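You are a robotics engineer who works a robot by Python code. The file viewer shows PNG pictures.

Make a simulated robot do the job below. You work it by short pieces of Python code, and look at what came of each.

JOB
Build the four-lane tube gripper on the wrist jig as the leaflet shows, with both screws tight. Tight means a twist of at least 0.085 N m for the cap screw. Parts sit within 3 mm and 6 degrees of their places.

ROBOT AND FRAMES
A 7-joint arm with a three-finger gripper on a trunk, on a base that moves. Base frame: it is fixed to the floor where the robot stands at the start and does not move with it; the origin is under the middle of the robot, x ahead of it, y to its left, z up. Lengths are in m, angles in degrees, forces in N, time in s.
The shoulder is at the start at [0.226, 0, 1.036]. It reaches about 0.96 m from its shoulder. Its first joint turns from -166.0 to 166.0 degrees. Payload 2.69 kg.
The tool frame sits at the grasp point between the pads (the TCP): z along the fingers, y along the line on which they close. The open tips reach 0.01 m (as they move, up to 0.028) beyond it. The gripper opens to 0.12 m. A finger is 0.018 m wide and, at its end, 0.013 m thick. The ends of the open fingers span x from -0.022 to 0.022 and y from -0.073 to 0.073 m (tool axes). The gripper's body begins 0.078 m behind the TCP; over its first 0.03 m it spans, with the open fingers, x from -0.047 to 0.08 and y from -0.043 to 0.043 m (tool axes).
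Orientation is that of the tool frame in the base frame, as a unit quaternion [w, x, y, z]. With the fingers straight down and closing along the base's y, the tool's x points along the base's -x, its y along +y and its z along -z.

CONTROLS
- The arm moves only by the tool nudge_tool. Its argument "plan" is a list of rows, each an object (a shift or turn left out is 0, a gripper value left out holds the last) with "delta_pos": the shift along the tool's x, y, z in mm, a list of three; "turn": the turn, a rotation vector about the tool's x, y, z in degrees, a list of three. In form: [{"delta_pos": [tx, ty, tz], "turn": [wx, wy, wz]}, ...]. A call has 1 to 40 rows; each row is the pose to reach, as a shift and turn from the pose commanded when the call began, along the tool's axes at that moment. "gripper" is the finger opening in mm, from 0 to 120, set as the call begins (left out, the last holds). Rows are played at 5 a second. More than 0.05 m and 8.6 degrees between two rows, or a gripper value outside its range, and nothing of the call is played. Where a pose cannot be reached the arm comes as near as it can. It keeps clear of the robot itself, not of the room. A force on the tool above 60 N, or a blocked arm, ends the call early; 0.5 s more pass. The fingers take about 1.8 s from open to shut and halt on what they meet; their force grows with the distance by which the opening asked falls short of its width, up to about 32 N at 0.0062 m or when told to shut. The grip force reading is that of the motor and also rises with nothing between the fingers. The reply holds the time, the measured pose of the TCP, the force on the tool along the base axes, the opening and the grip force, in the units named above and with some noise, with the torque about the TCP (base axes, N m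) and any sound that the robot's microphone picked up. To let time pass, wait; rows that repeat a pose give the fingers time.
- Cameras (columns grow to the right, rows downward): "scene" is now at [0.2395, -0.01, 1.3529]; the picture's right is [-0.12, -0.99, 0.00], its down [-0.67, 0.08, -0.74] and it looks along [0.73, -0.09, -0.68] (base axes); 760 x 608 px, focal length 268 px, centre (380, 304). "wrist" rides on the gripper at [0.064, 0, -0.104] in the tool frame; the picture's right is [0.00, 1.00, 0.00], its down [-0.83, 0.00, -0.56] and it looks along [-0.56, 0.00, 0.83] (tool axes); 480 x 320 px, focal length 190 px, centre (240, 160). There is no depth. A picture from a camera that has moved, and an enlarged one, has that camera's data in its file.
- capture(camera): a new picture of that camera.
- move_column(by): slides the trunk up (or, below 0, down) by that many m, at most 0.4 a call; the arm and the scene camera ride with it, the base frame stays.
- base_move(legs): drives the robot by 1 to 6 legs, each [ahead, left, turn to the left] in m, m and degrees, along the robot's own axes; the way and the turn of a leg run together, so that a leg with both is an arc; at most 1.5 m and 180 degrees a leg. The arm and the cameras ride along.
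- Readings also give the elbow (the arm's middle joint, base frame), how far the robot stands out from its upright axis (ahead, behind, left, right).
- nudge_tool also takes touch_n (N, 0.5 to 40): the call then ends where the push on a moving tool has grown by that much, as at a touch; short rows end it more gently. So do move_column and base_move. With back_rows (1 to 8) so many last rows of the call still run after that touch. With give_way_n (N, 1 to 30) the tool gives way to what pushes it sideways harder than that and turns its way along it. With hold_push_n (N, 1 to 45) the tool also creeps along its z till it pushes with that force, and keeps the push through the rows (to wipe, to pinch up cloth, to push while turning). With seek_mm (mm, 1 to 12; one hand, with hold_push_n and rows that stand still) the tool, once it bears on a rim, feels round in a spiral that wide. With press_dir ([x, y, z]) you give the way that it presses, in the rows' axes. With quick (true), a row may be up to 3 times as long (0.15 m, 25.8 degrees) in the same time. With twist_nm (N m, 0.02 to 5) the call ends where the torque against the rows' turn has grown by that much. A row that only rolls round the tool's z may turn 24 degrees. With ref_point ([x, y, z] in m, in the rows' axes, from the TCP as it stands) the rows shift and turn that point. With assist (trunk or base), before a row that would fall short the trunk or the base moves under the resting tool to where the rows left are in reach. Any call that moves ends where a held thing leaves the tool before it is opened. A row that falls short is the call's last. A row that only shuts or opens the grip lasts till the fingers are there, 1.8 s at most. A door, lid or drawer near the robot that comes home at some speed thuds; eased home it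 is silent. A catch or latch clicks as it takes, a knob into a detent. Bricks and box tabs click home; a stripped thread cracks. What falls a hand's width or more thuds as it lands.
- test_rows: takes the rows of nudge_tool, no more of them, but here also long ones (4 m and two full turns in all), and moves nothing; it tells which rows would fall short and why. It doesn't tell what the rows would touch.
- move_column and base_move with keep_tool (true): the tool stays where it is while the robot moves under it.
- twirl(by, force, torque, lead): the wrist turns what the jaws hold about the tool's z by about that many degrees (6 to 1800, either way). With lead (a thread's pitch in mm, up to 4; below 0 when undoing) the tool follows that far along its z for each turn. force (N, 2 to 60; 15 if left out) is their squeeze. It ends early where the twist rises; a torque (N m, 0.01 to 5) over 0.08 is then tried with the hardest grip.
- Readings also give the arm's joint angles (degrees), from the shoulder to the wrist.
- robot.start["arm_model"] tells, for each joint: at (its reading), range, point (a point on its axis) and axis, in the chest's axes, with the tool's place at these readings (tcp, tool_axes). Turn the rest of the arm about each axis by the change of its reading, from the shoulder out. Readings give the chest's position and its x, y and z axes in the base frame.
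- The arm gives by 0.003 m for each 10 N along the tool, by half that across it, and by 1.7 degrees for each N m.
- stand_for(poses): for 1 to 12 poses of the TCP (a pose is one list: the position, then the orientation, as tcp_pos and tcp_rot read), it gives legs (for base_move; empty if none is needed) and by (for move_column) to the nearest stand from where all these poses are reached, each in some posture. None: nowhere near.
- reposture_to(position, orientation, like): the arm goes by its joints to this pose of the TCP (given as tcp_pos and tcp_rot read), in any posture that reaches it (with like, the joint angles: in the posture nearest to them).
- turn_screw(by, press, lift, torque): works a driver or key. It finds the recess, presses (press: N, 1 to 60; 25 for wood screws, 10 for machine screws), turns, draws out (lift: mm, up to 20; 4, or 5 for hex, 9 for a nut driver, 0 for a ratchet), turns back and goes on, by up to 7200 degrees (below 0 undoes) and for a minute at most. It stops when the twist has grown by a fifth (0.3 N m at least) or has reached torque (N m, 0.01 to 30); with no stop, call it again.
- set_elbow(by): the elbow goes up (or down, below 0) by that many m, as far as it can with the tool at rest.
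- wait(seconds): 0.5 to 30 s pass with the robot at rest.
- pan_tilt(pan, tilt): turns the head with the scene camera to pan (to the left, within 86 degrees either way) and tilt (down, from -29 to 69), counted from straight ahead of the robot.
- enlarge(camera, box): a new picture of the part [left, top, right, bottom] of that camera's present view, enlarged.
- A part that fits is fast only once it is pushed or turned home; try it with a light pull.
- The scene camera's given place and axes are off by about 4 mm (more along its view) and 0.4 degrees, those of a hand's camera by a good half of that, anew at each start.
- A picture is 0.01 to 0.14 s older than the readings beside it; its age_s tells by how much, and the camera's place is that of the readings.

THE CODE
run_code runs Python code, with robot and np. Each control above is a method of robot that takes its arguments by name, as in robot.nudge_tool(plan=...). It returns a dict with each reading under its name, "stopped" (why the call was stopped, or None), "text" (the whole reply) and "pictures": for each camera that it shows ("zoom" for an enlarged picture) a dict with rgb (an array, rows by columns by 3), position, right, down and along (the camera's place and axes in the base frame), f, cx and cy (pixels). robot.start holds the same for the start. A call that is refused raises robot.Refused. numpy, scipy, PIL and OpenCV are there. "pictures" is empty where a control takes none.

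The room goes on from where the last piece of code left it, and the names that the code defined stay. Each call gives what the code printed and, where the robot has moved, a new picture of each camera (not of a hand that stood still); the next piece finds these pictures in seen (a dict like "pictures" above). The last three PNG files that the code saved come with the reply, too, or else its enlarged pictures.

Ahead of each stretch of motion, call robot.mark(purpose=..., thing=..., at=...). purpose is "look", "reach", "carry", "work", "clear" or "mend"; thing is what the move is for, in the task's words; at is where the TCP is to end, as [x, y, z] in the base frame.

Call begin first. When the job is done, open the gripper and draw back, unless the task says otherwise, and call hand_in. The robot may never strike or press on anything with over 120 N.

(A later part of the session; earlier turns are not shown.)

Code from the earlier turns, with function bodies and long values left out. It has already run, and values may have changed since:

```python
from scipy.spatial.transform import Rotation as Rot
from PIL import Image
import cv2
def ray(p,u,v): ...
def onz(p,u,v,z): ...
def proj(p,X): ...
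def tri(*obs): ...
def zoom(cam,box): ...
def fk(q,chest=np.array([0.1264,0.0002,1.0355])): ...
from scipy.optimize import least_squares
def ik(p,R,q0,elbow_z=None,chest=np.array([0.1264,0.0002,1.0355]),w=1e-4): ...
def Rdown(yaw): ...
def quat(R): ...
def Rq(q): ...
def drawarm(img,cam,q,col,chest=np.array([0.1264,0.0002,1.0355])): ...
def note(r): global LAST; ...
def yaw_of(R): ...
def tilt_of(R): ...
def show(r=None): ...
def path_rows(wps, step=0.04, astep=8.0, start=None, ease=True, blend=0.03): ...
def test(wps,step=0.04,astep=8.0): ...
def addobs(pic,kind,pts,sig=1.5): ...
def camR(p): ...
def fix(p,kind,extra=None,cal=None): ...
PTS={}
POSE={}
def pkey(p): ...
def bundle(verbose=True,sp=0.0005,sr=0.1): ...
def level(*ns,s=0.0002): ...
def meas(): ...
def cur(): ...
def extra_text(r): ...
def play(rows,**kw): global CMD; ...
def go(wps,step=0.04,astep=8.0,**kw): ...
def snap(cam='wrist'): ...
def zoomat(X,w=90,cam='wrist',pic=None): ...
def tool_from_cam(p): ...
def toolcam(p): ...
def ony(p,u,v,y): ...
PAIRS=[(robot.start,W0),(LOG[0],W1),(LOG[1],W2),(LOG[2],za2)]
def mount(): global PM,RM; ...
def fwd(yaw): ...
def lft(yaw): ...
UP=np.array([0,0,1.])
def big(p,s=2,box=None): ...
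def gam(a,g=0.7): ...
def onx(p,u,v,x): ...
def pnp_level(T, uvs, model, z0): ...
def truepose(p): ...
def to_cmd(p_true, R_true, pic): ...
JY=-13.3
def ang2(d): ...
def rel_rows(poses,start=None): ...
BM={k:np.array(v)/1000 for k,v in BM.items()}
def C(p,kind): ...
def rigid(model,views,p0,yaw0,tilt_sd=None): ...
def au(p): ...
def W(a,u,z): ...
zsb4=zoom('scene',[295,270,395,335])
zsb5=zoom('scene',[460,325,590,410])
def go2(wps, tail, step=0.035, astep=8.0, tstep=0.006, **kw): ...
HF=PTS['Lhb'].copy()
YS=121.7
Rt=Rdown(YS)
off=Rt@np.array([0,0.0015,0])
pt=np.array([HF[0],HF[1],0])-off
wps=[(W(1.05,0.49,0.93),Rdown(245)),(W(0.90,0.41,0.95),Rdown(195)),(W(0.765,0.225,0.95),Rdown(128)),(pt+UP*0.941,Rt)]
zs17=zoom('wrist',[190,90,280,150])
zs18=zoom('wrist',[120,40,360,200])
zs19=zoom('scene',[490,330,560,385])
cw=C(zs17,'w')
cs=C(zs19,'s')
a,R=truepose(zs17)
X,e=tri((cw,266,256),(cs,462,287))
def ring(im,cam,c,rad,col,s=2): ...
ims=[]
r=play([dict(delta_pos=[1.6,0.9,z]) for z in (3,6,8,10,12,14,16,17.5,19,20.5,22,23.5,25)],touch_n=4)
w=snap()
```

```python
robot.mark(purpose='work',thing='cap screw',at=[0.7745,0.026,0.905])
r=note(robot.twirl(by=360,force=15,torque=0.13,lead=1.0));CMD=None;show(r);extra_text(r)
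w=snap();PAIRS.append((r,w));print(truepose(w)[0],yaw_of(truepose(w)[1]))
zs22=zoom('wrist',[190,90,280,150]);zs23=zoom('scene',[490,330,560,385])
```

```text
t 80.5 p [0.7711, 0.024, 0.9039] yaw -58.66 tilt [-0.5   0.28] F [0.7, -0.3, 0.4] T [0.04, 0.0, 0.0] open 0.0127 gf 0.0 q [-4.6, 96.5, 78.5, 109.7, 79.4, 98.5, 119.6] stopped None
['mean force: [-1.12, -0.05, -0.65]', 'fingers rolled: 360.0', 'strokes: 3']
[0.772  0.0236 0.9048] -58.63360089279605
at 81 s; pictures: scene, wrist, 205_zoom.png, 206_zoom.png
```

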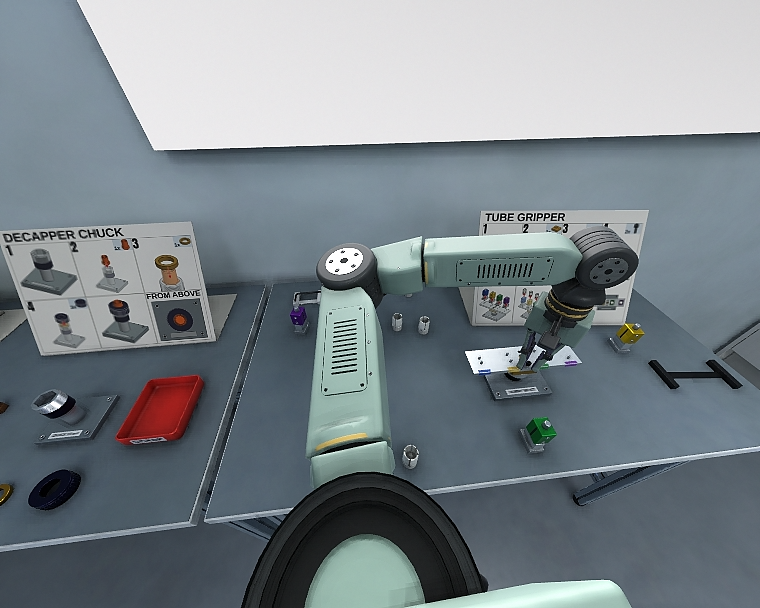

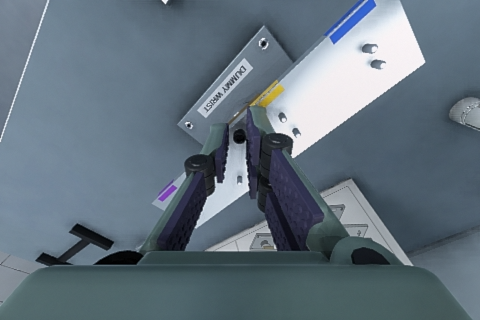

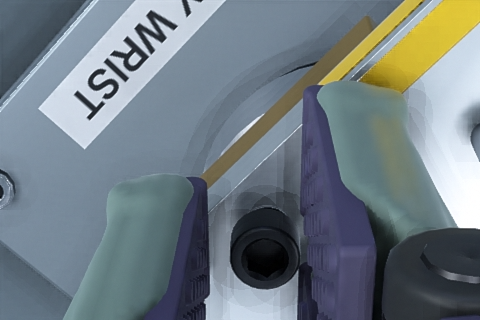

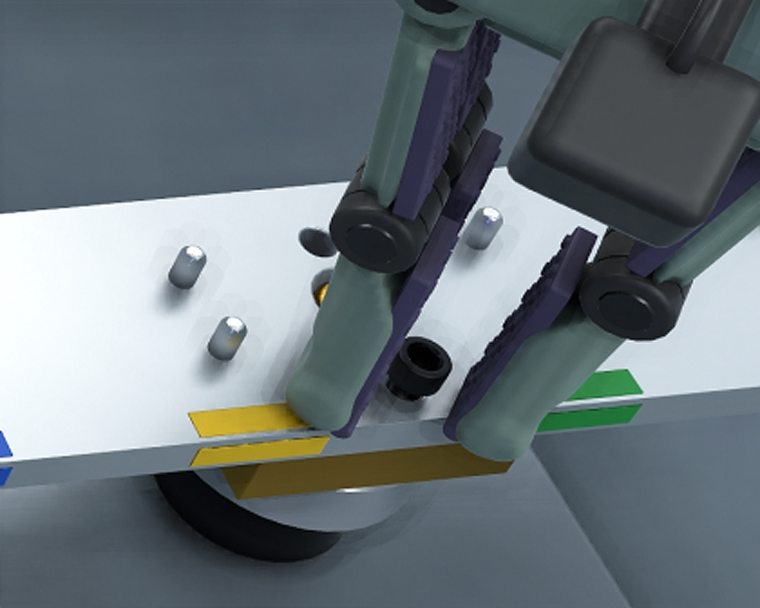

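```python
zs24=zoom('wrist',[150,0,450,200]);zs25=zoom('scene',[460,325,590,410])
print(r['text'])
```

```text
t: 80.5
tcp_pos: [0.7711, 0.024, 0.9039]
tcp_rot: [-0.005, 0.49, 0.872, 0.0]
wrist_force: [0.7, -0.3, 0.4]
mean force: [-1.12, -0.05, -0.65]
torque: [0.04, 0.0, 0.0]
opening: 0.0127
gripper_force: 0.0
joint angles: [-4.6, 96.5, 78.5, 109.7, 79.4, 98.5, 119.6]
elbow: [0.9129, 0.3501, 1.081]
trunk travel left (down, up): [-0.609, 0.004]
robot x, y, heading: [0.3456, 0.4827, -12.3]
stands out: [0.648, 0.306, 0.306, 0.404]
chest position: [0.4675, 0.4551, 1.0318]
chest axes: [[0.9767, -0.2147, 0.0], [0.2147, 0.9767, 0.0], [0.0, 0.0, 1.0]]
head pan, tilt: [-6.9, 42.5]
fingers rolled: 360.0
strokes: 3
at 81 s; pictures: 208_zoom.png, 209_zoom.png
```

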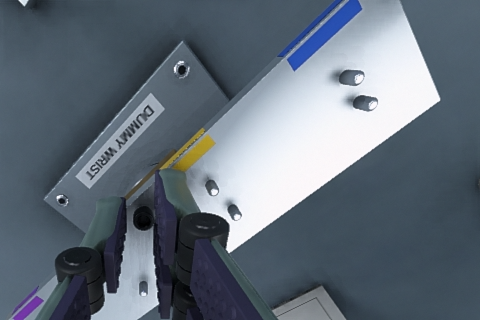

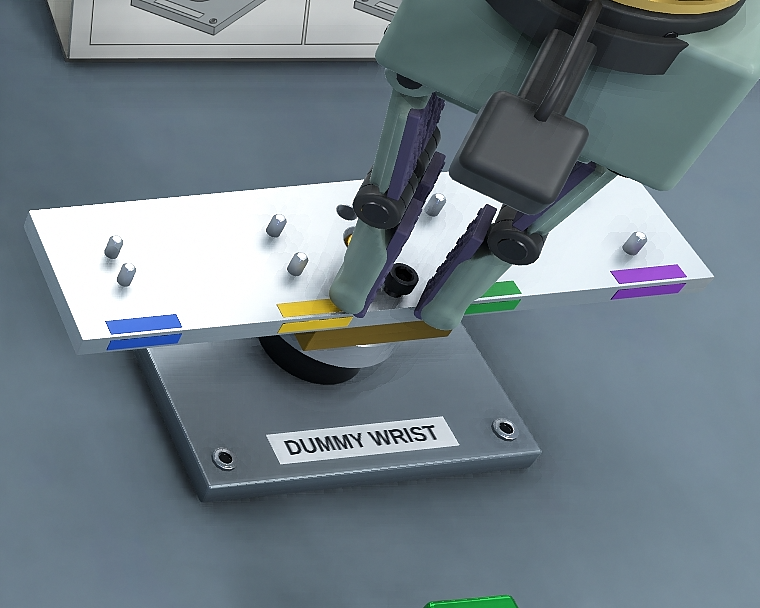

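```python
def locate(kind,views,sp=0.0008,sr=0.12,quiet=False):
    # views: [(pic,{name:uv},sigma)] all from one camera pose; known map points
    def f(x):
        e=[x[:3]/sp,x[3:]/np.radians(sr)]
        for p,pts,s in views:
            c=fix(p,kind,x)
            for n,uv in pts.items(): e.append((proj(c,PTS[n])-uv)/s)
        return np.concatenate(e)
    s=least_squares(f,np.zeros(6),x_scale=1e-3,loss='soft_l1',f_scale=2.)
    POSE[pkey(views[0][0])]=s.x
    if not quiet: print('locate',kind,(s.x[:3]*1000).round(1),np.degrees(s.x[3:]).round(2),'res',s.fun[6:].round(1))
locate('s',[(zs25,dict(LpBb=(128,267),LpBf=(116,240),LpYb=(301,257),LpYf=(279,218),LpGf=(439,198),LpPb=(640,236),JsFL=(224,457),JsFR=(505,428),JFL=(208,487),JFR=(540,451)),1.2)])
locate('w',[(zs24,dict(JFL=(184,41),JFR=(44,199),JsFL=(182,69),JsFR=(62,201),LpBb=(358,79),LpBf=(372,105),LpYb=(214,191),LpYf=(237,216),LpGf=(144,292)),0.8)])
a,R=truepose(zs22)
X,e=tri((C(zs22,'w'),265,259),(C(zs23,'s'),425,357));print('head',X,e,R.T@(X-a)*1000,'over bar',X[2]-PTS['Lhb'][2],a)
print('before',onz(C(zs19,'s'),430,349,0.8854), onx(C(zs19,'s'),430,349,PTS['Lhb'][0]), ony(C(zs19,'s'),430,349,PTS['Lhb'][1]))
print('after',ony(C(zs23,'s'),425,357,PTS['Lhb'][1]))
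T=toolcam(zs22);print('dia',np.linalg.norm(onz(T,231,259,0.0207)-onz(T,299,259,0.0207)))
```

```text
locate s [0.5 0.1 0. ] [-0.05 -0.01 -0.03] res [ 1.4  0.3  0.3 -0.1  0.3 -0.1  0.  -0.1  0.1 -1.2 -1.  -0.5 -0.9  0.7 -1.2  0.4  0.9 -0.   0.3  0.6]
locate w [-0.  -0.7 -1. ] [-0.05  0.07 -0.15] res [-1.   0.2 -0.3  0.6  0.8  0.9  0.7 -0.9 -0.5 -0.7 -0.  -1.2  0.1 -0.3  0.5  0.2 -0.2  2.1]
head [0.7733 0.0253 0.8846] [0.08, 0.08] [-0.445   1.9646 20.7512] over bar 0.009220327126849504 [0.7716 0.0245 0.9053]
before [0.7739 0.025  0.8854] [0.7736 0.0257 0.8862] [0.7735 0.0257 0.8863]
after [0.773  0.0257 0.8852]
dia 0.009407439686073722
at 81 s; pictures: none, as the robot has not moved
```

```python
r=note(robot.twirl(by=1620,force=15,torque=0.14,lead=0.2));CMD=None;show(r);extra_text(r)
w=snap();PAIRS.append((r,w));print(truepose(w)[0],yaw_of(truepose(w)[1]))
zs26=zoom('wrist',[190,90,280,150]);zs27=zoom('scene',[490,330,560,385]);zs28=zoom('scene',[460,325,590,410])
```

```text
t 147.2 p [0.771, 0.0261, 0.909] yaw -87.57 tilt [-0.23 -0.57] F [0.6, 0.6, 0.5] T [0.01, -0.02, 0.0] open 0.0797 gf 0.5 q [-5.4, 97.3, 78.3, 110.6, 79.1, 97.4, 148.5] stopped None
['mean force: [-0.2, 0.1, 0.81]', 'fingers rolled: 570.0', 'strokes: 6']
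[0.7718 0.0262 0.9088] -87.68390474755323
at 147 s; pictures: scene, wrist, 212_zoom.png, 213_zoom.png, 214_zoom.png
```

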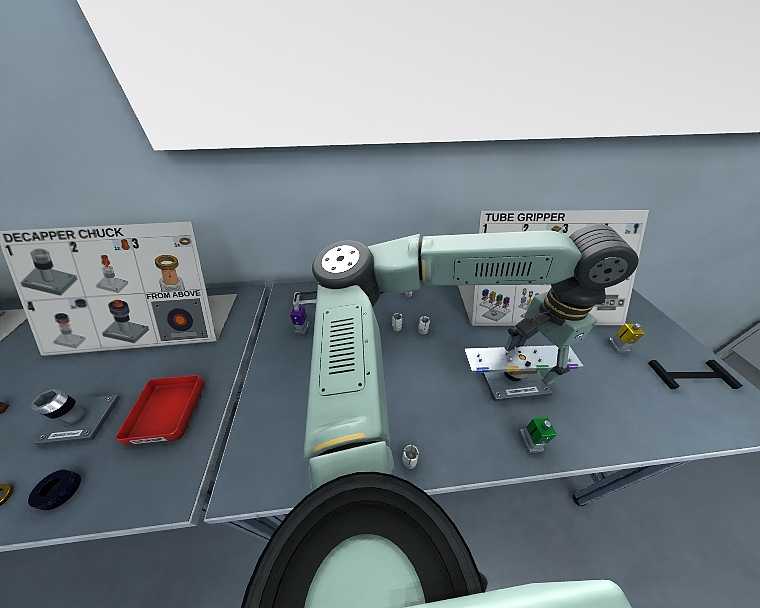

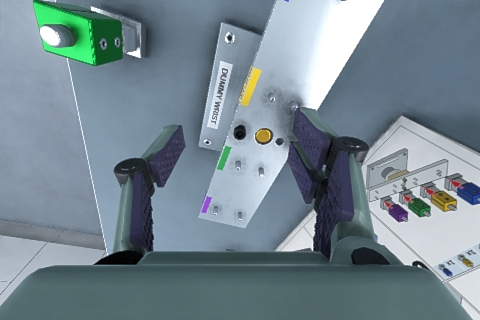

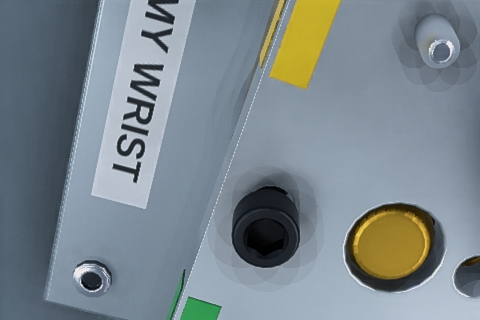

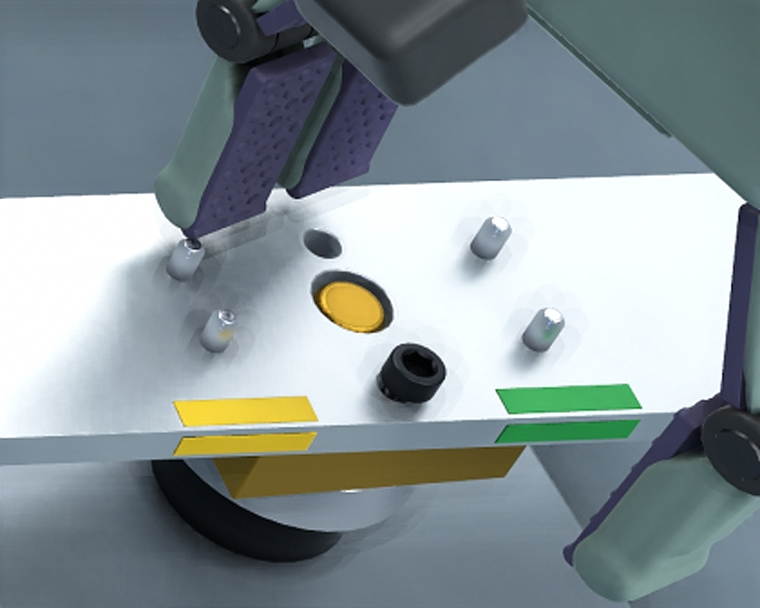

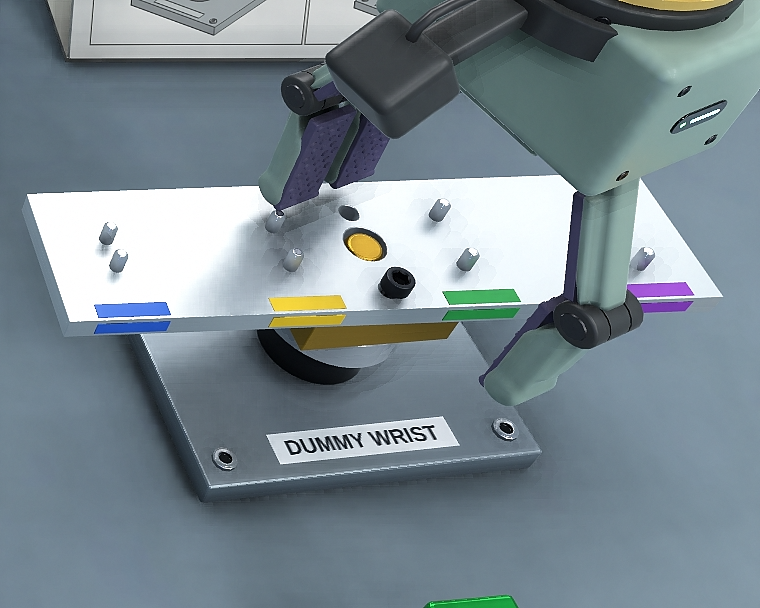

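```python
print(r['text'])
zs29=zoom('wrist',[135,10,405,190]);zs30=zoom('wrist',[160,120,340,240])
locate('s',[(zs28,dict(JsFL=(224,457),JsFR=(505,428),JFL=(208,487),JFR=(540,451)),1.2)])
```

```text
t: 147.2
tcp_pos: [0.771, 0.0261, 0.909]
tcp_rot: [0.002, 0.692, 0.722, -0.005]
wrist_force: [0.6, 0.6, 0.5]
mean force: [-0.2, 0.1, 0.81]
torque: [0.01, -0.02, 0.0]
opening: 0.0797
gripper_force: 0.5
joint angles: [-5.4, 97.3, 78.3, 110.6, 79.1, 97.4, 148.5]
elbow: [0.9136, 0.3548, 1.0866]
trunk travel left (down, up): [-0.61, 0.003]
robot x, y, heading: [0.3456, 0.4827, -12.3]
stands out: [0.648, 0.306, 0.306, 0.402]
chest position: [0.4675, 0.4551, 1.0318]
chest axes: [[0.9767, -0.2147, 0.0], [0.2147, 0.9767, 0.0], [0.0, 0.0, 1.0]]
head pan, tilt: [-6.9, 42.5]
fingers rolled: 570.0
strokes: 6
locate s [ 0.2  0.2 -0. ] [-0.04  0.02 -0.  ] res [-0.6  0.4 -1.  -0.1  1.3 -0.3  0.5  0.1]
at 147 s; pictures: 216_zoom.png, 217_zoom.png
```

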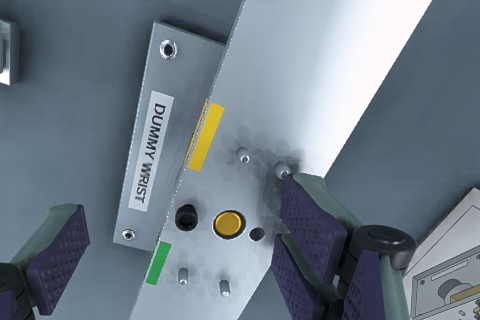

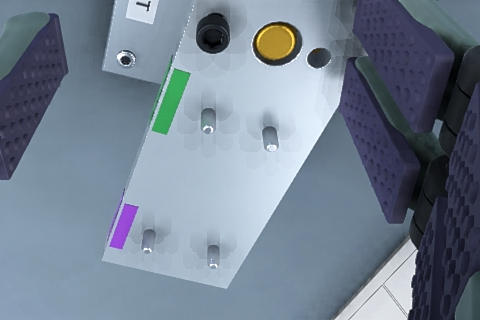

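```python
locate('w',[(zs29,dict(JFL=(154,22),JFR=(112,241),JsFL=(168,49),JsFR=(128,235)),0.8),(zs26,dict(JsFR=(92,279),JFR=(44,300)),1.5),(zs30,dict(JsFR=(126,59),JFR=(103,69)),1)])
vw=[(C(zs29,'w'),dict(h=(229,224),hf=(256,234),pYb=(245,159),pYf=(285,174),pGb=(183,280),pGf=(226,293)),0.8),
    (C(zs30,'w'),dict(h=(277,43),hf=(318,58),pGb=(207,128),pGf=(272,146),pPb=(146,248),pPf=(213,264),BL=(102,261),FL=(229,289)),1)]
vs=[(C(zs28,'s'),dict(h=(365,244),hf=(348,213),pBb=(121,252),pBf=(110,225),pYb=(296,252),pGb=(473,251),pGf=(444,202),pPb=(649,251),FR=(27,193),BR=(68,322),BL=(723,296)),1.2)]
kb5=rigid(BM,vw+vs,[0.793,0.021,0.875],-108)
a,R=truepose(zs26)
X,e=tri((C(zs26,'w'),265,237),(C(zs27,'s'),417,362));print('head',X,e,R.T@(X-a)*1000,'over bar',X[2]-PTS['Lhb'][2],a)
print('front hole',kb5[0]+kb5[2]@BM['hb'],'back hole',kb5[0]+kb5[2]@BM['hf'])
JP=(PTS['Jbig']+PTS['Jsmall'])/2;print(JP,JP-0.02*fwd(JY),JP+0.014*fwd(JY))
for k in ('pYb','pYf','pGb','pGf'): print(k,(R.T@(kb5[0]+kb5[2]@BM[k]-a)*1000).round(1))
X2,e=tri((C(zs26,'w'),391,243),(C(zs27,'s'),352,306));print('boss',X2,e)
```

```text
locate w [-0.3  0.  -0.4] [ 0.   -0.03 -0.01] res [-0.2 -0.5  0.8  1.4  0.2  0.2  0.3 -0.1 -0.5 -0.7  0.4 -0.3 -0.4 -0.  -0.8  0.9]
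rigid [0.7932 0.0213 0.8748] tilt [-0.15 -0.02] yaw -107.17 sd [0.17 0.31 0.45] [0.22 0.45 0.13] max res 3.0
head [0.7734 0.0264 0.8831] [0.03, 0.03] [ 0.3072  2.0622 26.0677] over bar 0.007727594580751229 [0.7715 0.0264 0.9092]
front hole [0.7741 0.0272 0.8748] back hole [0.8066 0.0172 0.8748]
[0.7928 0.0215 0.8598] [0.7734 0.0261 0.8598] [0.8065 0.0183 0.8598]
pYb [27.  24.2 25.7]
pYf [21.3 40.2 25.7]
pGb [-31.6   0.8  26.5]
pGf [-38.9  21.6  26.5]
boss [0.7928 0.021  0.8732] [0.27, 0.27]
at 147 s; pictures: none, as the robot has not moved
```

```python
LC=np.array([0.7931,0.0214,0.8753])
robot.mark(purpose='mend',thing='lane bar',at=[LC[0],LC[1],0.894])
a,R=truepose(zs26);m=meas()[0];print(a-m)
CMD=((a+m)/2,meas()[1])
p0,R0=cur();y0=yaw_of(R0)
wps=[(p0+UP*0.018,R0),([0.783,0.024,0.93],Rdown(y0+80)),([LC[0],LC[1],0.926],Rdown(76.7))]
r=go2(wps,[LC[0],LC[1],0.894],step=0.012,astep=8.4,tstep=0.008,gripper=72)
w=snap();PAIRS.append((r,w));print(truepose(w)[0],yaw_of(truepose(w)[1]))
zq1=zoom('wrist',[120,20,360,180]);zq2=zoom('wrist',[150,120,330,240]);zq3=zoom('scene',[460,325,590,410])
```

```text
[0.0005 0.0003 0.0002]
t 153.0 p [0.7935, 0.0218, 0.8946] yaw 76.77 tilt [ 0.14 -0.18] F [0.1, -1.1, 0.4] T [0.02, 0.02, 0.01] open 0.0716 gf 0.0 q [-7.0, 106.7, 87.6, 108.1, 73.5, 86.9, -10.2] stopped None
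   meas-cmd mm [0.4 0.4 0.6] deg [-0.18 -0.14  0.06] chest z 1.0341
[0.7939 0.0216 0.8939] 76.75128503808024
at 153 s; pictures: scene, wrist, 220_zoom.png, 221_zoom.png, 222_zoom.png
```

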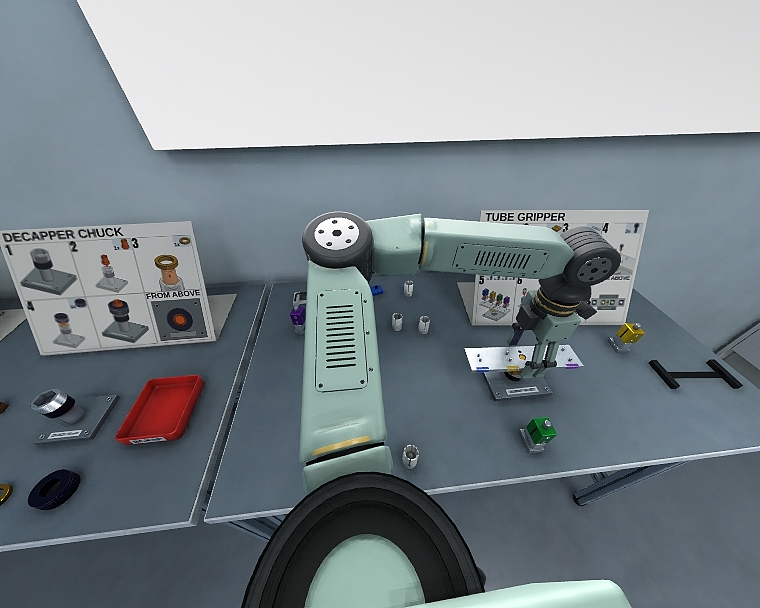

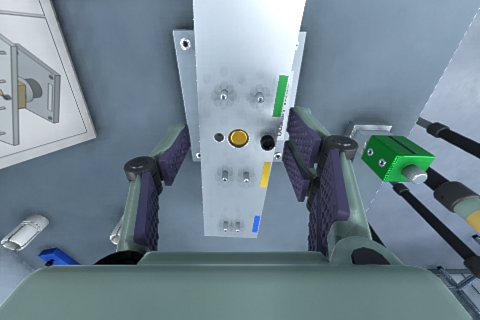

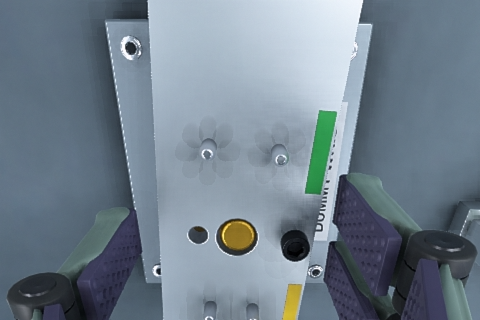

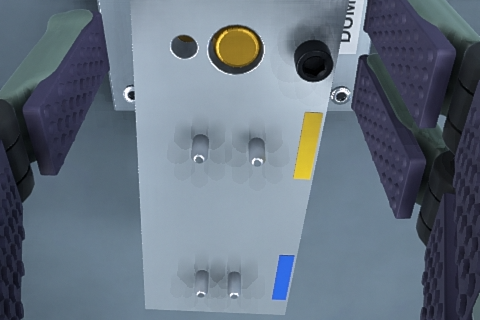

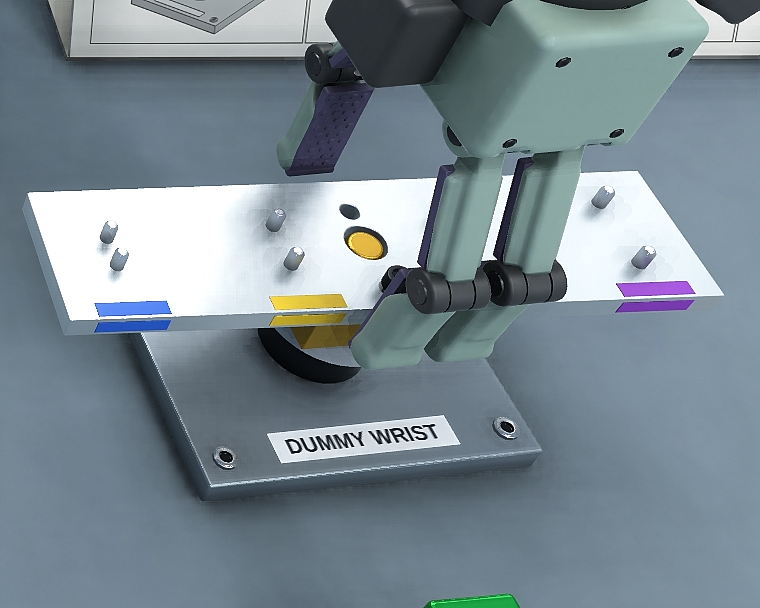

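```python
locate('w',[(zq1,dict(JBR=(106,21),JFR=(372,23),JsBR=(131,48),JsFL=(316,272)),0.8),(zq2,dict(JsFL=(341,96),JBL=(113,109)),1)])
a,R=truepose(zq1);print(a,yaw_of(R),'boss in tool',R.T@(np.array([0.7929,0.0214,0.875])-a)*1000)
r=play([dict(delta_pos=[0,0,0])]*2,gripper=50)
zq4=zoom('wrist',[120,20,360,180]);zq5=zoom('wrist',[150,120,330,240]);zq6=zoom('scene',[460,325,590,410])
```

```text
locate w [-0.2  0.5  0.2] [-0.02  0.01 -0.06] res [-0.8 -0.5  0.3 -0.5  0.5  1.1 -0.9 -0.1 -0.6 -0.1  1.7  0.5]
[0.7942 0.0221 0.894 ] 76.81102587078088 boss in tool [ 0.9638  1.1384 18.9618]
t 154.1 p [0.7931, 0.0217, 0.8949] yaw 76.77 tilt [ 0.14 -0.18] F [-1.3, -0.8, -0.1] T [0.01, 0.01, 0.0] open 0.0562 gf 32.0 q [-7.0, 106.8, 87.6, 108.1, 73.4, 86.9, -10.2] stopped None
['mean force: [-0.14, -0.07, 0.15]']
   meas-cmd mm [-0.   0.3  0.9] deg [-0.18 -0.14  0.06] chest z 1.0341
at 154 s; pictures: scene, wrist, 225_zoom.png, 226_zoom.png, 227_zoom.png
```

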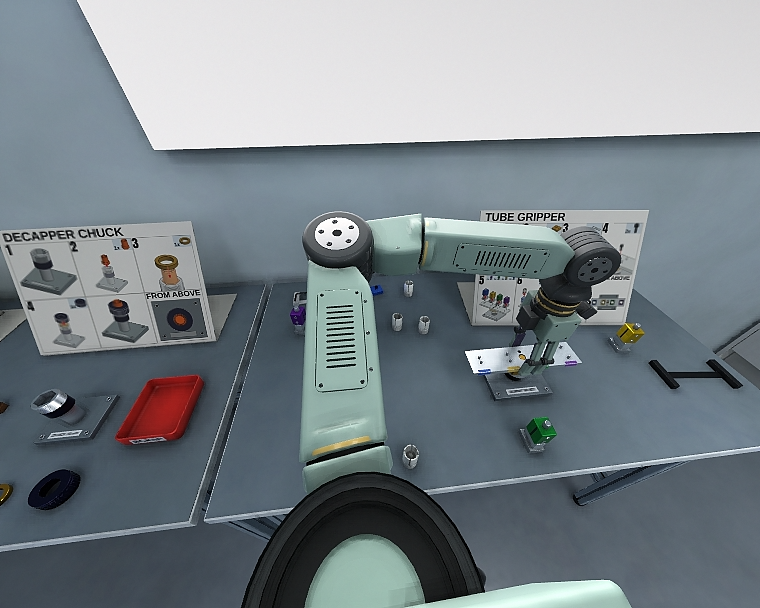

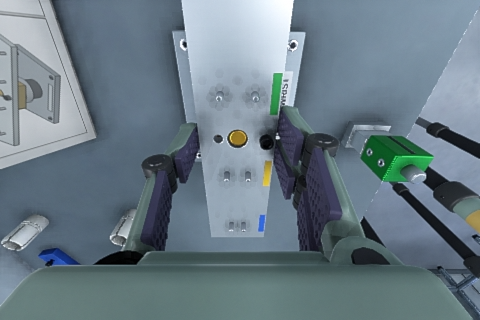

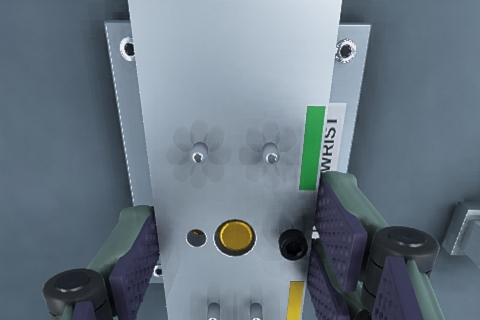

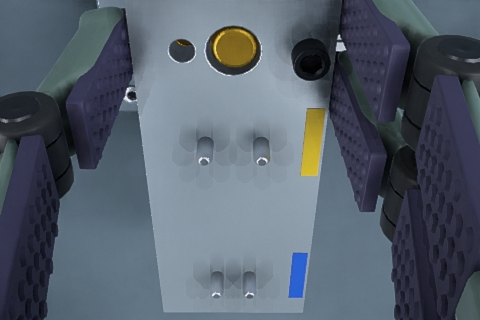

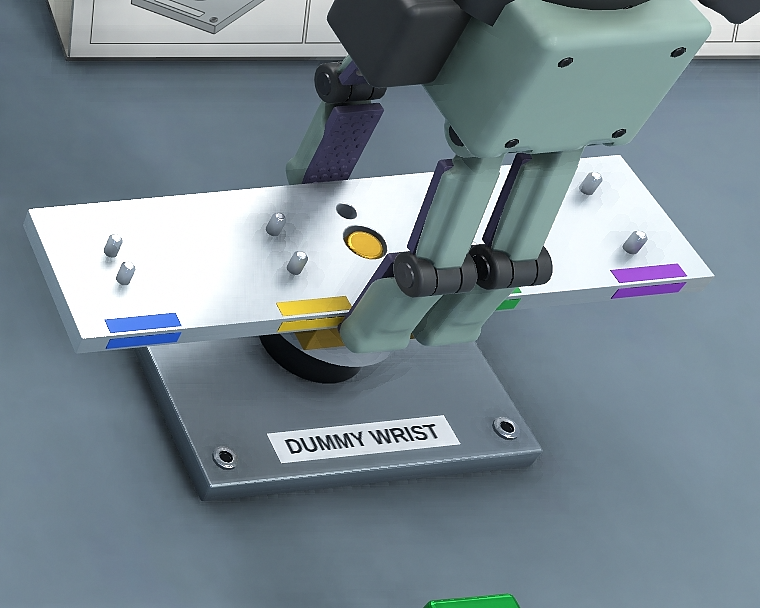

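```python
locate('w',[(zq4,dict(JBR=(104,22),JFR=(370,24),JsFR=(346,50)),0.8)])
vw=[(C(zq4,'w'),dict(h=(235,238),hf=(196,238),pGb=(272,158),pGf=(198,158)),0.8),(C(zq5,'w'),dict(h=(233,50),hf=(181,50),pYb=(262,161),pYf=(204,161),pBb=(250,294),pBf=(216,294),FR=(163,311),BR=(302,312)),1)]
kb6=rigid(BM,vw,[0.793,0.021,0.875],-103,tilt_sd=0.1)
a,R=truepose(zq4)
SF=onz(C(zq5,'w'),312,63,0.8831);print('head',SF,a)
SF=np.array([0.7734,0.0262,0.8831])
REF=np.array([0.0,0.0017,0])   # gripped screw's axis in my calibrated tool frame
robot.mark(purpose='reach',thing='cap screw',at=[SF[0],SF[1],0.905])
r=play([dict(delta_pos=[0,0,0])],gripper=64)
Rt=Rdown(76.7);pt=SF-Rt@REF;pt[2]=0.9058
pc,Rc=to_cmd(pt,Rt,zq4);p0,R0=cur()
r=go([(p0+UP*0.022,R0),(pc+UP*0.011,Rc)],step=0.012)
r=play(rel_rows([(pc+UP*z/1000,Rc) for z in (11,11,9,5,2,0)]),gripper=15)
w=snap();PAIRS.append((r,w));print(truepose(w)[0],yaw_of(truepose(w)[1]))
zq7=zoom('wrist',[180,80,300,160])
```

```text
locate w [-0.1  0.3  0.4] [-0.03 -0.01  0.02] res [ 0.3 -0.3  0.7 -1.  -1.3  1.9]
rigid [0.7934 0.022  0.8753] tilt [-0.05  0.  ] yaw -103.4 sd [0.13 0.25 0.44] [0.11 0.1  0.11] max res 1.5
head [0.7732 0.026  0.8831] [0.7938 0.0219 0.8941]
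t 154.7 p [0.7931, 0.0217, 0.8949] yaw 76.77 tilt [ 0.14 -0.18] F [-0.1, -0.5, -0.1] T [0.02, 0.0, 0.01] open 0.0637 gf 0.0 q [-7.0, 106.8, 87.6, 108.1, 73.4, 86.9, -10.2] stopped None
['mean force: [-0.15, 0.14, 0.22]']
   meas-cmd mm [-0.   0.3  0.9] deg [-0.18 -0.14  0.06] chest z 1.0341
t 156.1 p [0.7751, 0.0243, 0.9164] yaw 76.77 tilt [ 0.14 -0.18] F [-0.3, -0.2, -1.1] T [0.0, 0.01, 0.02] open 0.0638 gf 0.0 q [-6.6, 108.7, 85.1, 109.4, 70.9, 88.1, -12.5] stopped None
   meas-cmd mm [ 0.7 -1.  -0.3] deg [-0.18 -0.14  0.06] chest z 1.0341
t 158.4 p [0.7737, 0.0261, 0.905] yaw 76.77 tilt [ 0.14 -0.18] F [-0.5, 0.0, -0.3] T [0.02, 0.0, 0.0] open 0.0149 gf 0.0 q [-6.6, 108.1, 86.1, 110.1, 71.8, 87.2, -12.9] stopped None
   meas-cmd mm [-0.7  0.8 -0.7] deg [-0.18 -0.14  0.06] chest z 1.0341
[0.7748 0.0256 0.9042] 76.77336502880291
at 158 s; pictures: scene, wrist, 233_zoom.png
```

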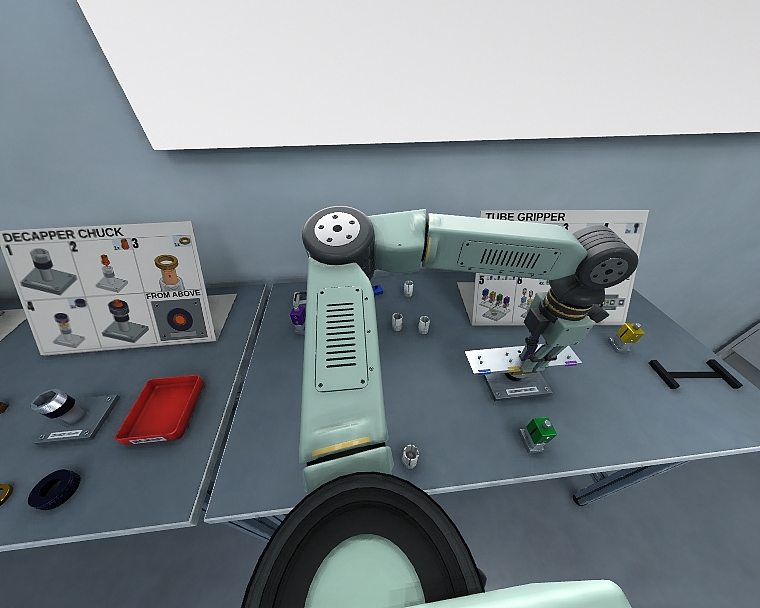

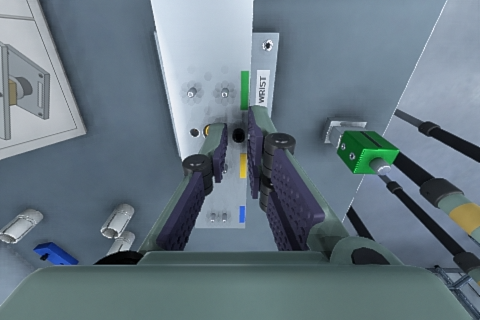

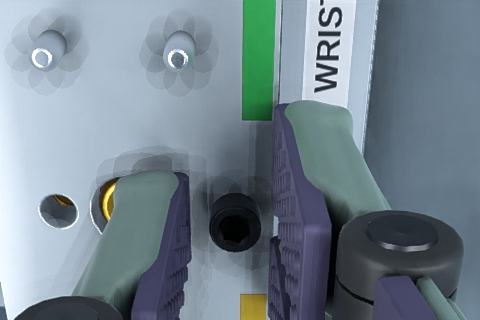

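```python
T=toolcam(zq7);print(onz(T,235,228,0.0215)*1000)
RP=[0.0,0.00135,0.0]
def roll(deg,rate=24,dz=None,**kw):
    # turn about the screw's axis; deg>0 is clockwise seen from above; dz: function of progress -> mm along tool z
    global CMD
    n=int(np.ceil(abs(deg)/rate+0.5));s=[min(1,(i+0.5)/(n-0.5)) for i in range(n)]
    rows=[dict(delta_pos=[0,0,0 if dz is None else round(float(dz(x)),2)],turn=[0,0,round(deg*x,2)]) for x in s]
    return playref(rows,**kw)
def playref(rows,**kw):
    global CMD
    p0,R0=cur();rp=np.array(RP)
    r=note(robot.nudge_tool(plan=rows,ref_point=RP,**kw));show(r);extra_text(r)
    R1=R0@Rot.from_rotvec(np.radians(rows[-1]['turn'])).as_matrix()
    if r['stopped'] is not None:
        dy=(yaw_of(meas()[1])-yaw_of(R0));R1=Rot.from_euler('z',dy,degrees=True).as_matrix()@R0
    p1=p0+R0@(rp+np.array(rows[-1]['delta_pos'])/1000)-R1@rp
    CMD=(p1,R1);print('   meas-cmd',((meas()[0]-p1)*1000).round(1))
    return r
robot.mark(purpose='work',thing='cap screw',at=[SF[0],SF[1],0.905])
r=play([dict(delta_pos=[0,0,0])],gripper=3)
r=roll(160,twist_nm=0.1)
zq8=zoom('wrist',[180,80,300,160]);zq9=zoom('scene',[490,330,560,385])
```

```text
[ 0.4437  1.3471 21.5   ]
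t 159.3 p [0.7736, 0.0263, 0.905] yaw 76.77 tilt [ 0.21 -0.27] F [1.4, -0.7, 1.2] T [-0.07, -0.1, 0.03] open 0.0059 gf 20.4 q [-6.7, 108.1, 86.1, 110.3, 71.9, 87.2, -13.0] stopped None
['mean force: [0.99, -0.12, 0.48]']
   meas-cmd mm [-0.8  1.  -0.7] deg [-0.27 -0.21  0.06] chest z 1.0341
t 161.8 p [0.7717, 0.0242, 0.9053] yaw -83.19 tilt [-0.08 -0.09] F [0.2, 0.1, -1.8] T [0.11, 0.05, -0.01] open 0.0051 gf 28.7 q [-4.6, 95.9, 77.9, 110.1, 80.1, 99.2, 143.8] stopped None
   meas-cmd [-0.  -1.2 -0.4]
at 162 s; pictures: scene, wrist, 237_zoom.png, 238_zoom.png
```

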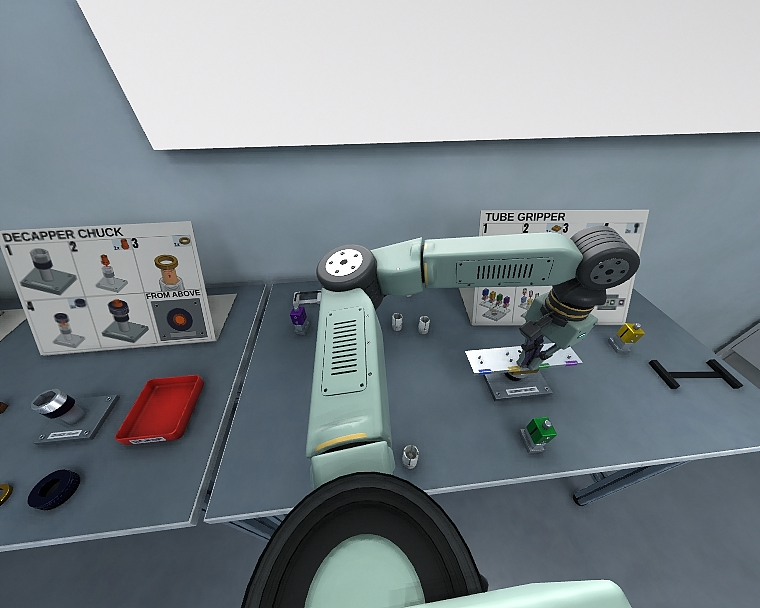

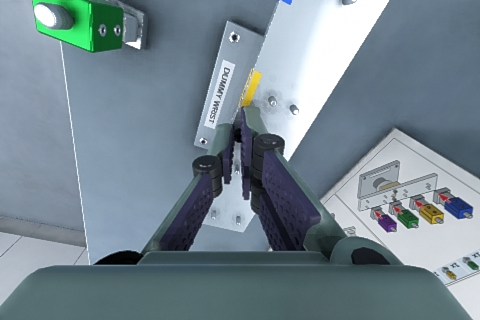

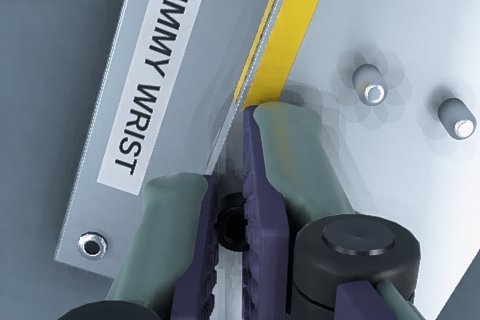

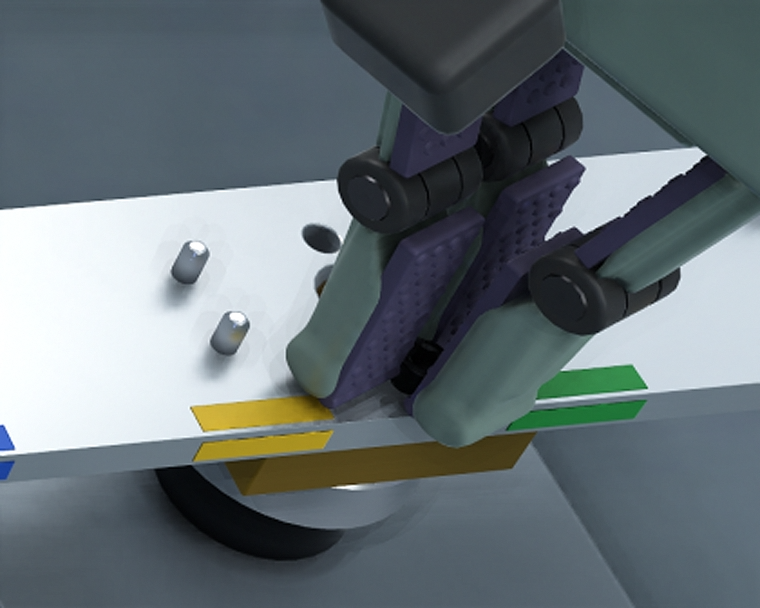

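```python
def rewind(deg,lift=9.0,dz_end=0.0,opening=14):
    n=int(np.ceil(deg/24+1));s=[min(1,max(0,(i+0.5)/(n-1))) for i in range(n)];s[-1]=1
    rows=[dict(delta_pos=[0,0,0],turn=[0,0,0]),dict(delta_pos=[0,0,-lift*0.7],turn=[0,0,0])]
    rows+=[dict(delta_pos=[0,0,-lift],turn=[0,0,round(-deg*x,2)]) for x in s]
    rows[-1]['delta_pos'][2]=-lift*0.7
    rows+=[dict(delta_pos=[0,0,z],turn=[0,0,-deg]) for z in (-lift*0.3+dz_end,dz_end)]
    return playref(rows,gripper=opening)
r=rewind(296)
w=snap();print(truepose(w)[0],yaw_of(truepose(w)[1]))
zq10=zoom('wrist',[180,80,300,160])
```

```text
Traceback (most recent call last):
  File "code70", line 9, in <module>
    r=rewind(296)
  File "code70", line 8, in rewind
    return playref(rows,gripper=opening)
  File "code69", line 13, in playref
    r=note(robot.nudge_tool(plan=rows,ref_point=RP,**kw));show(r);extra_text(r)
           ~~~~~~~~~~~~~~~~^^^^^^^^^^^^^^^^^^^^^^^^^^^^^
Refused: row 3 steps farther than a row can; nothing moved
at 162 s; pictures: scene, wrist
```

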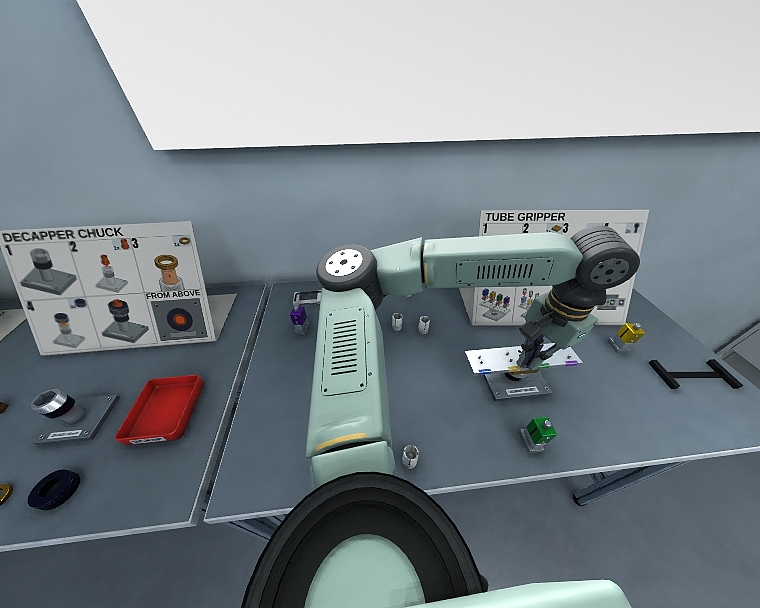

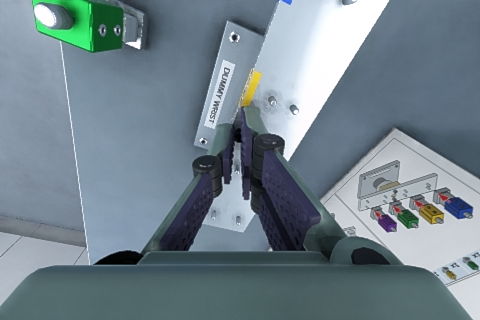

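```python
def rewind(deg,lift=9.0,dz_end=0.0,opening=14):
    mid=deg-16;n=int(np.ceil(mid/23.9))
    rows=[dict(delta_pos=[0,0,0],turn=[0,0,0]),dict(delta_pos=[0,0,-lift*0.65],turn=[0,0,0]),dict(delta_pos=[0,0,-lift],turn=[0,0,-8])]
    rows+=[dict(delta_pos=[0,0,-lift],turn=[0,0,round(-8-mid*(i+1)/n,2)]) for i in range(n)]
    rows+=[dict(delta_pos=[0,0,z],turn=[0,0,-deg]) for z in (-lift*0.7,-lift*0.3+dz_end,dz_end)]
    return playref(rows,gripper=opening)
r=rewind(296)
w=snap();print(truepose(w)[0],yaw_of(truepose(w)[1]))
zq10=zoom('wrist',[180,80,300,160])
```

```text
t 166.1 p [0.7724, 0.0269, 0.9071] yaw -147.23 tilt [ 0.03 -0.11] F [0.4, -0.3, -0.3] T [-0.01, 0.02, 0.02] open 0.014 gf 0.2 q [-6.7, 108.7, 86.3, 110.4, 71.3, 86.7, -149.0] stopped None
   meas-cmd [0.  0.2 1.4]
[0.7726 0.0262 0.9064] -147.13320024080056
at 166 s; pictures: scene, wrist, 244_zoom.png
```

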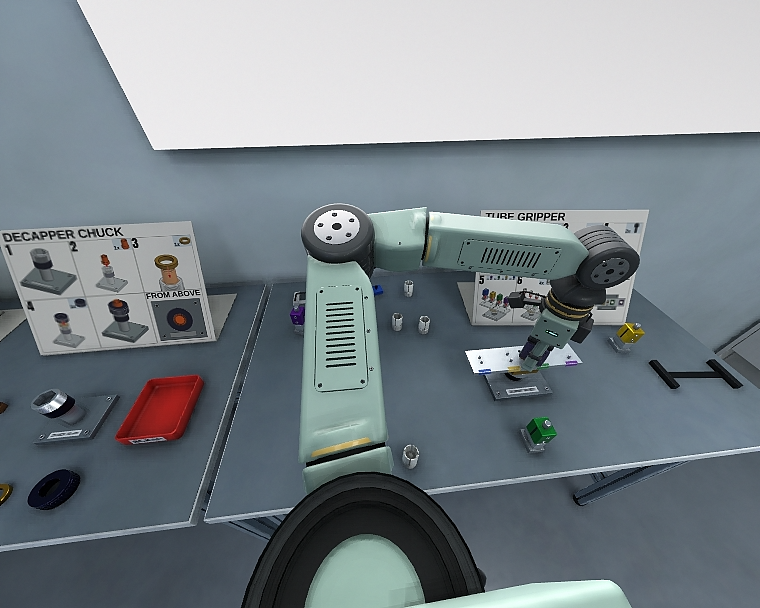

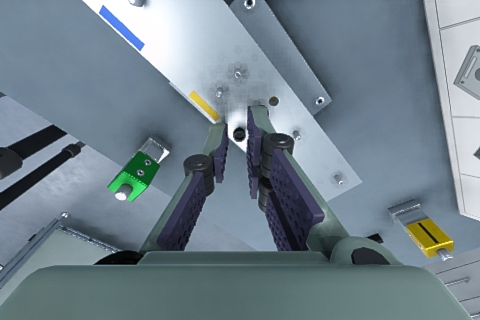

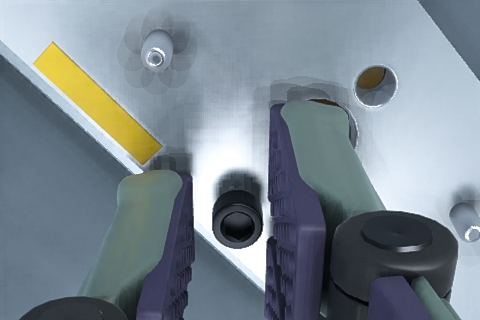

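```python
r=play([dict(delta_pos=[0,0,1.0])],gripper=3)
r=roll(296,twist_nm=0.1)
w=snap();print(truepose(w)[0],yaw_of(truepose(w)[1]))
zq11=zoom('wrist',[180,80,300,160]);zq12=zoom('scene',[490,330,560,385])
```

```text
t 166.8 p [0.7722, 0.027, 0.9071] yaw -147.23 tilt [ 0.03 -0.11] F [-0.1, 3.5, 1.0] T [0.05, -0.03, 0.0] open 0.0057 gf 18.5 q [-6.7, 108.7, 86.3, 110.4, 71.3, 86.7, -149.0] stopped None
   meas-cmd mm [-0.2  0.3  2.4] deg [-0.11 -0.03  0.07] chest z 1.0338
t 170.0 p [0.7713, 0.0247, 0.9051] yaw -83.19 tilt [ 0.01 -0.16] F [-1.5, 1.3, -0.7] T [-0.01, -0.02, 0.02] open 0.0052 gf 30.2 q [-4.8, 97.2, 78.5, 110.1, 79.2, 98.1, 144.0] stopped None
   meas-cmd [-0.4 -0.7  0.4]
[0.7715 0.025  0.9061] -83.15230508026096
at 170 s; pictures: scene, wrist, 249_zoom.png, 250_zoom.png
```

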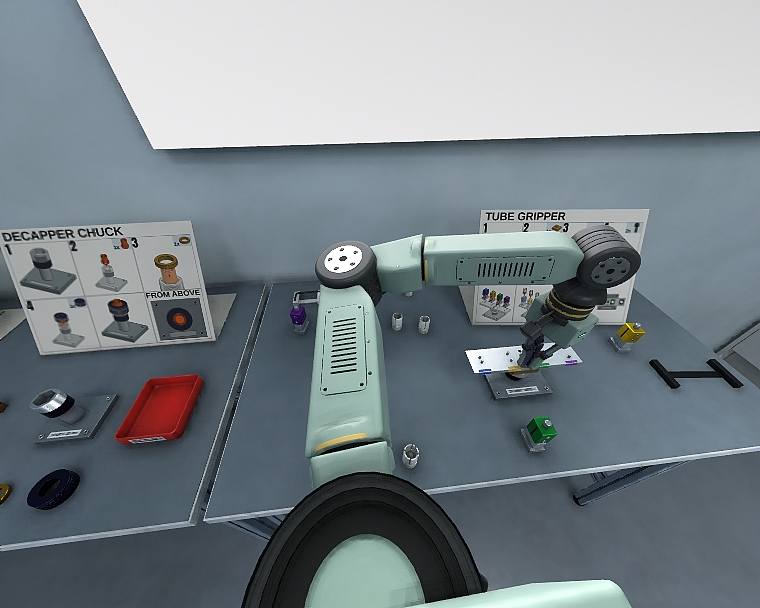

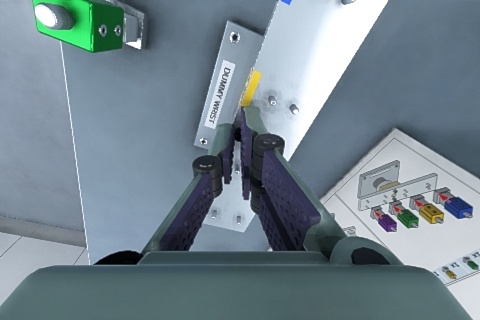

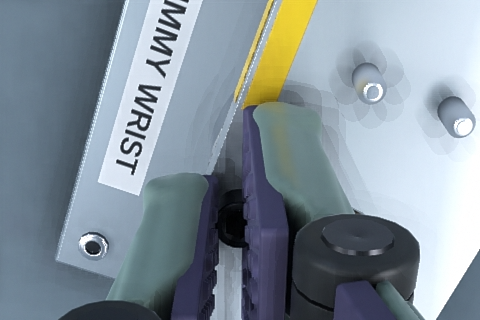

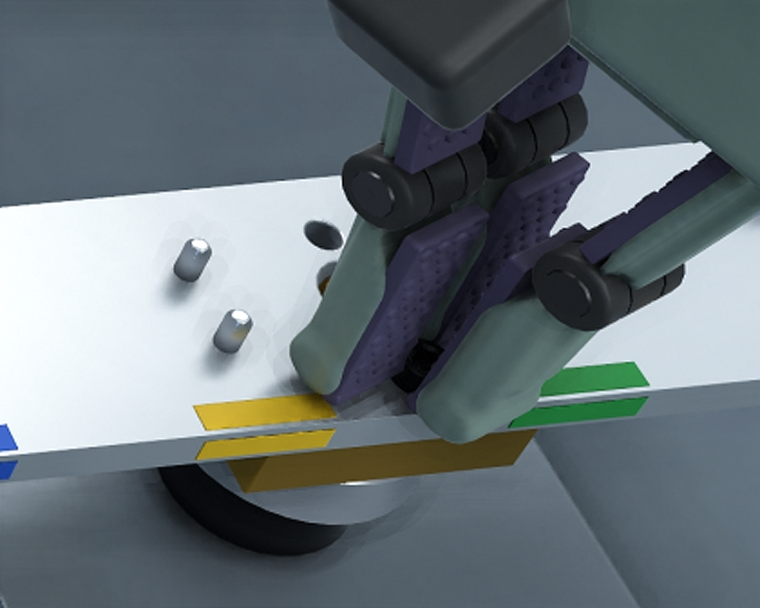

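```python
r=rewind(296,dz_end=0.3)
w=snap();print(truepose(w)[0],yaw_of(truepose(w)[1]))
zq13=zoom('wrist',[180,80,300,160])
r=play([dict(delta_pos=[0,0,0])],gripper=3)
r=roll(296,rate=12,twist_nm=0.09)
w=snap();print(truepose(w)[0],yaw_of(truepose(w)[1]))
zq14=zoom('wrist',[180,80,300,160]);zq15=zoom('scene',[490,330,560,385])
```

```text
t 174.4 p [0.7705, 0.0269, 0.9051] yaw -147.37 tilt [ 0.21 -0.3 ] F [0.0, 0.0, 0.5] T [0.01, 0.03, -0.02] open 0.0141 gf 0.1 q [-6.8, 110.2, 87.7, 110.7, 70.5, 84.9, -148.5] stopped None
   meas-cmd [-1.9  0.2  0.7]
[0.7732 0.0257 0.9045] -147.35414017441954
t 176.0 p [0.7704, 0.0272, 0.9056] yaw -147.37 tilt [ 0.24 -0.41] F [-0.7, 0.4, 1.7] T [0.0, 0.02, 0.03] open 0.0053 gf 30.6 q [-6.8, 110.2, 87.6, 110.8, 70.6, 84.9, -148.5] stopped None
['mean force: [0.06, 0.45, 0.6]']
   meas-cmd mm [-2.   0.5  1.2] deg [-0.41 -0.24 -0.07] chest z 1.0351
t 181.6 p [0.7709, 0.0248, 0.9047] yaw -83.19 tilt [-0.07 -0.25] F [0.1, 0.9, 5.3] T [-0.06, -0.07, 0.04] open 0.0053 gf 30.4 q [-4.5, 94.8, 77.3, 110.3, 81.0, 99.9, 143.8] stopped None
   meas-cmd [-0.8 -0.6  0.3]
[0.7719 0.0245 0.9046] -83.32374234661036
at 182 s; pictures: scene, wrist, 254_zoom.png, 258_zoom.png, 259_zoom.png
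```

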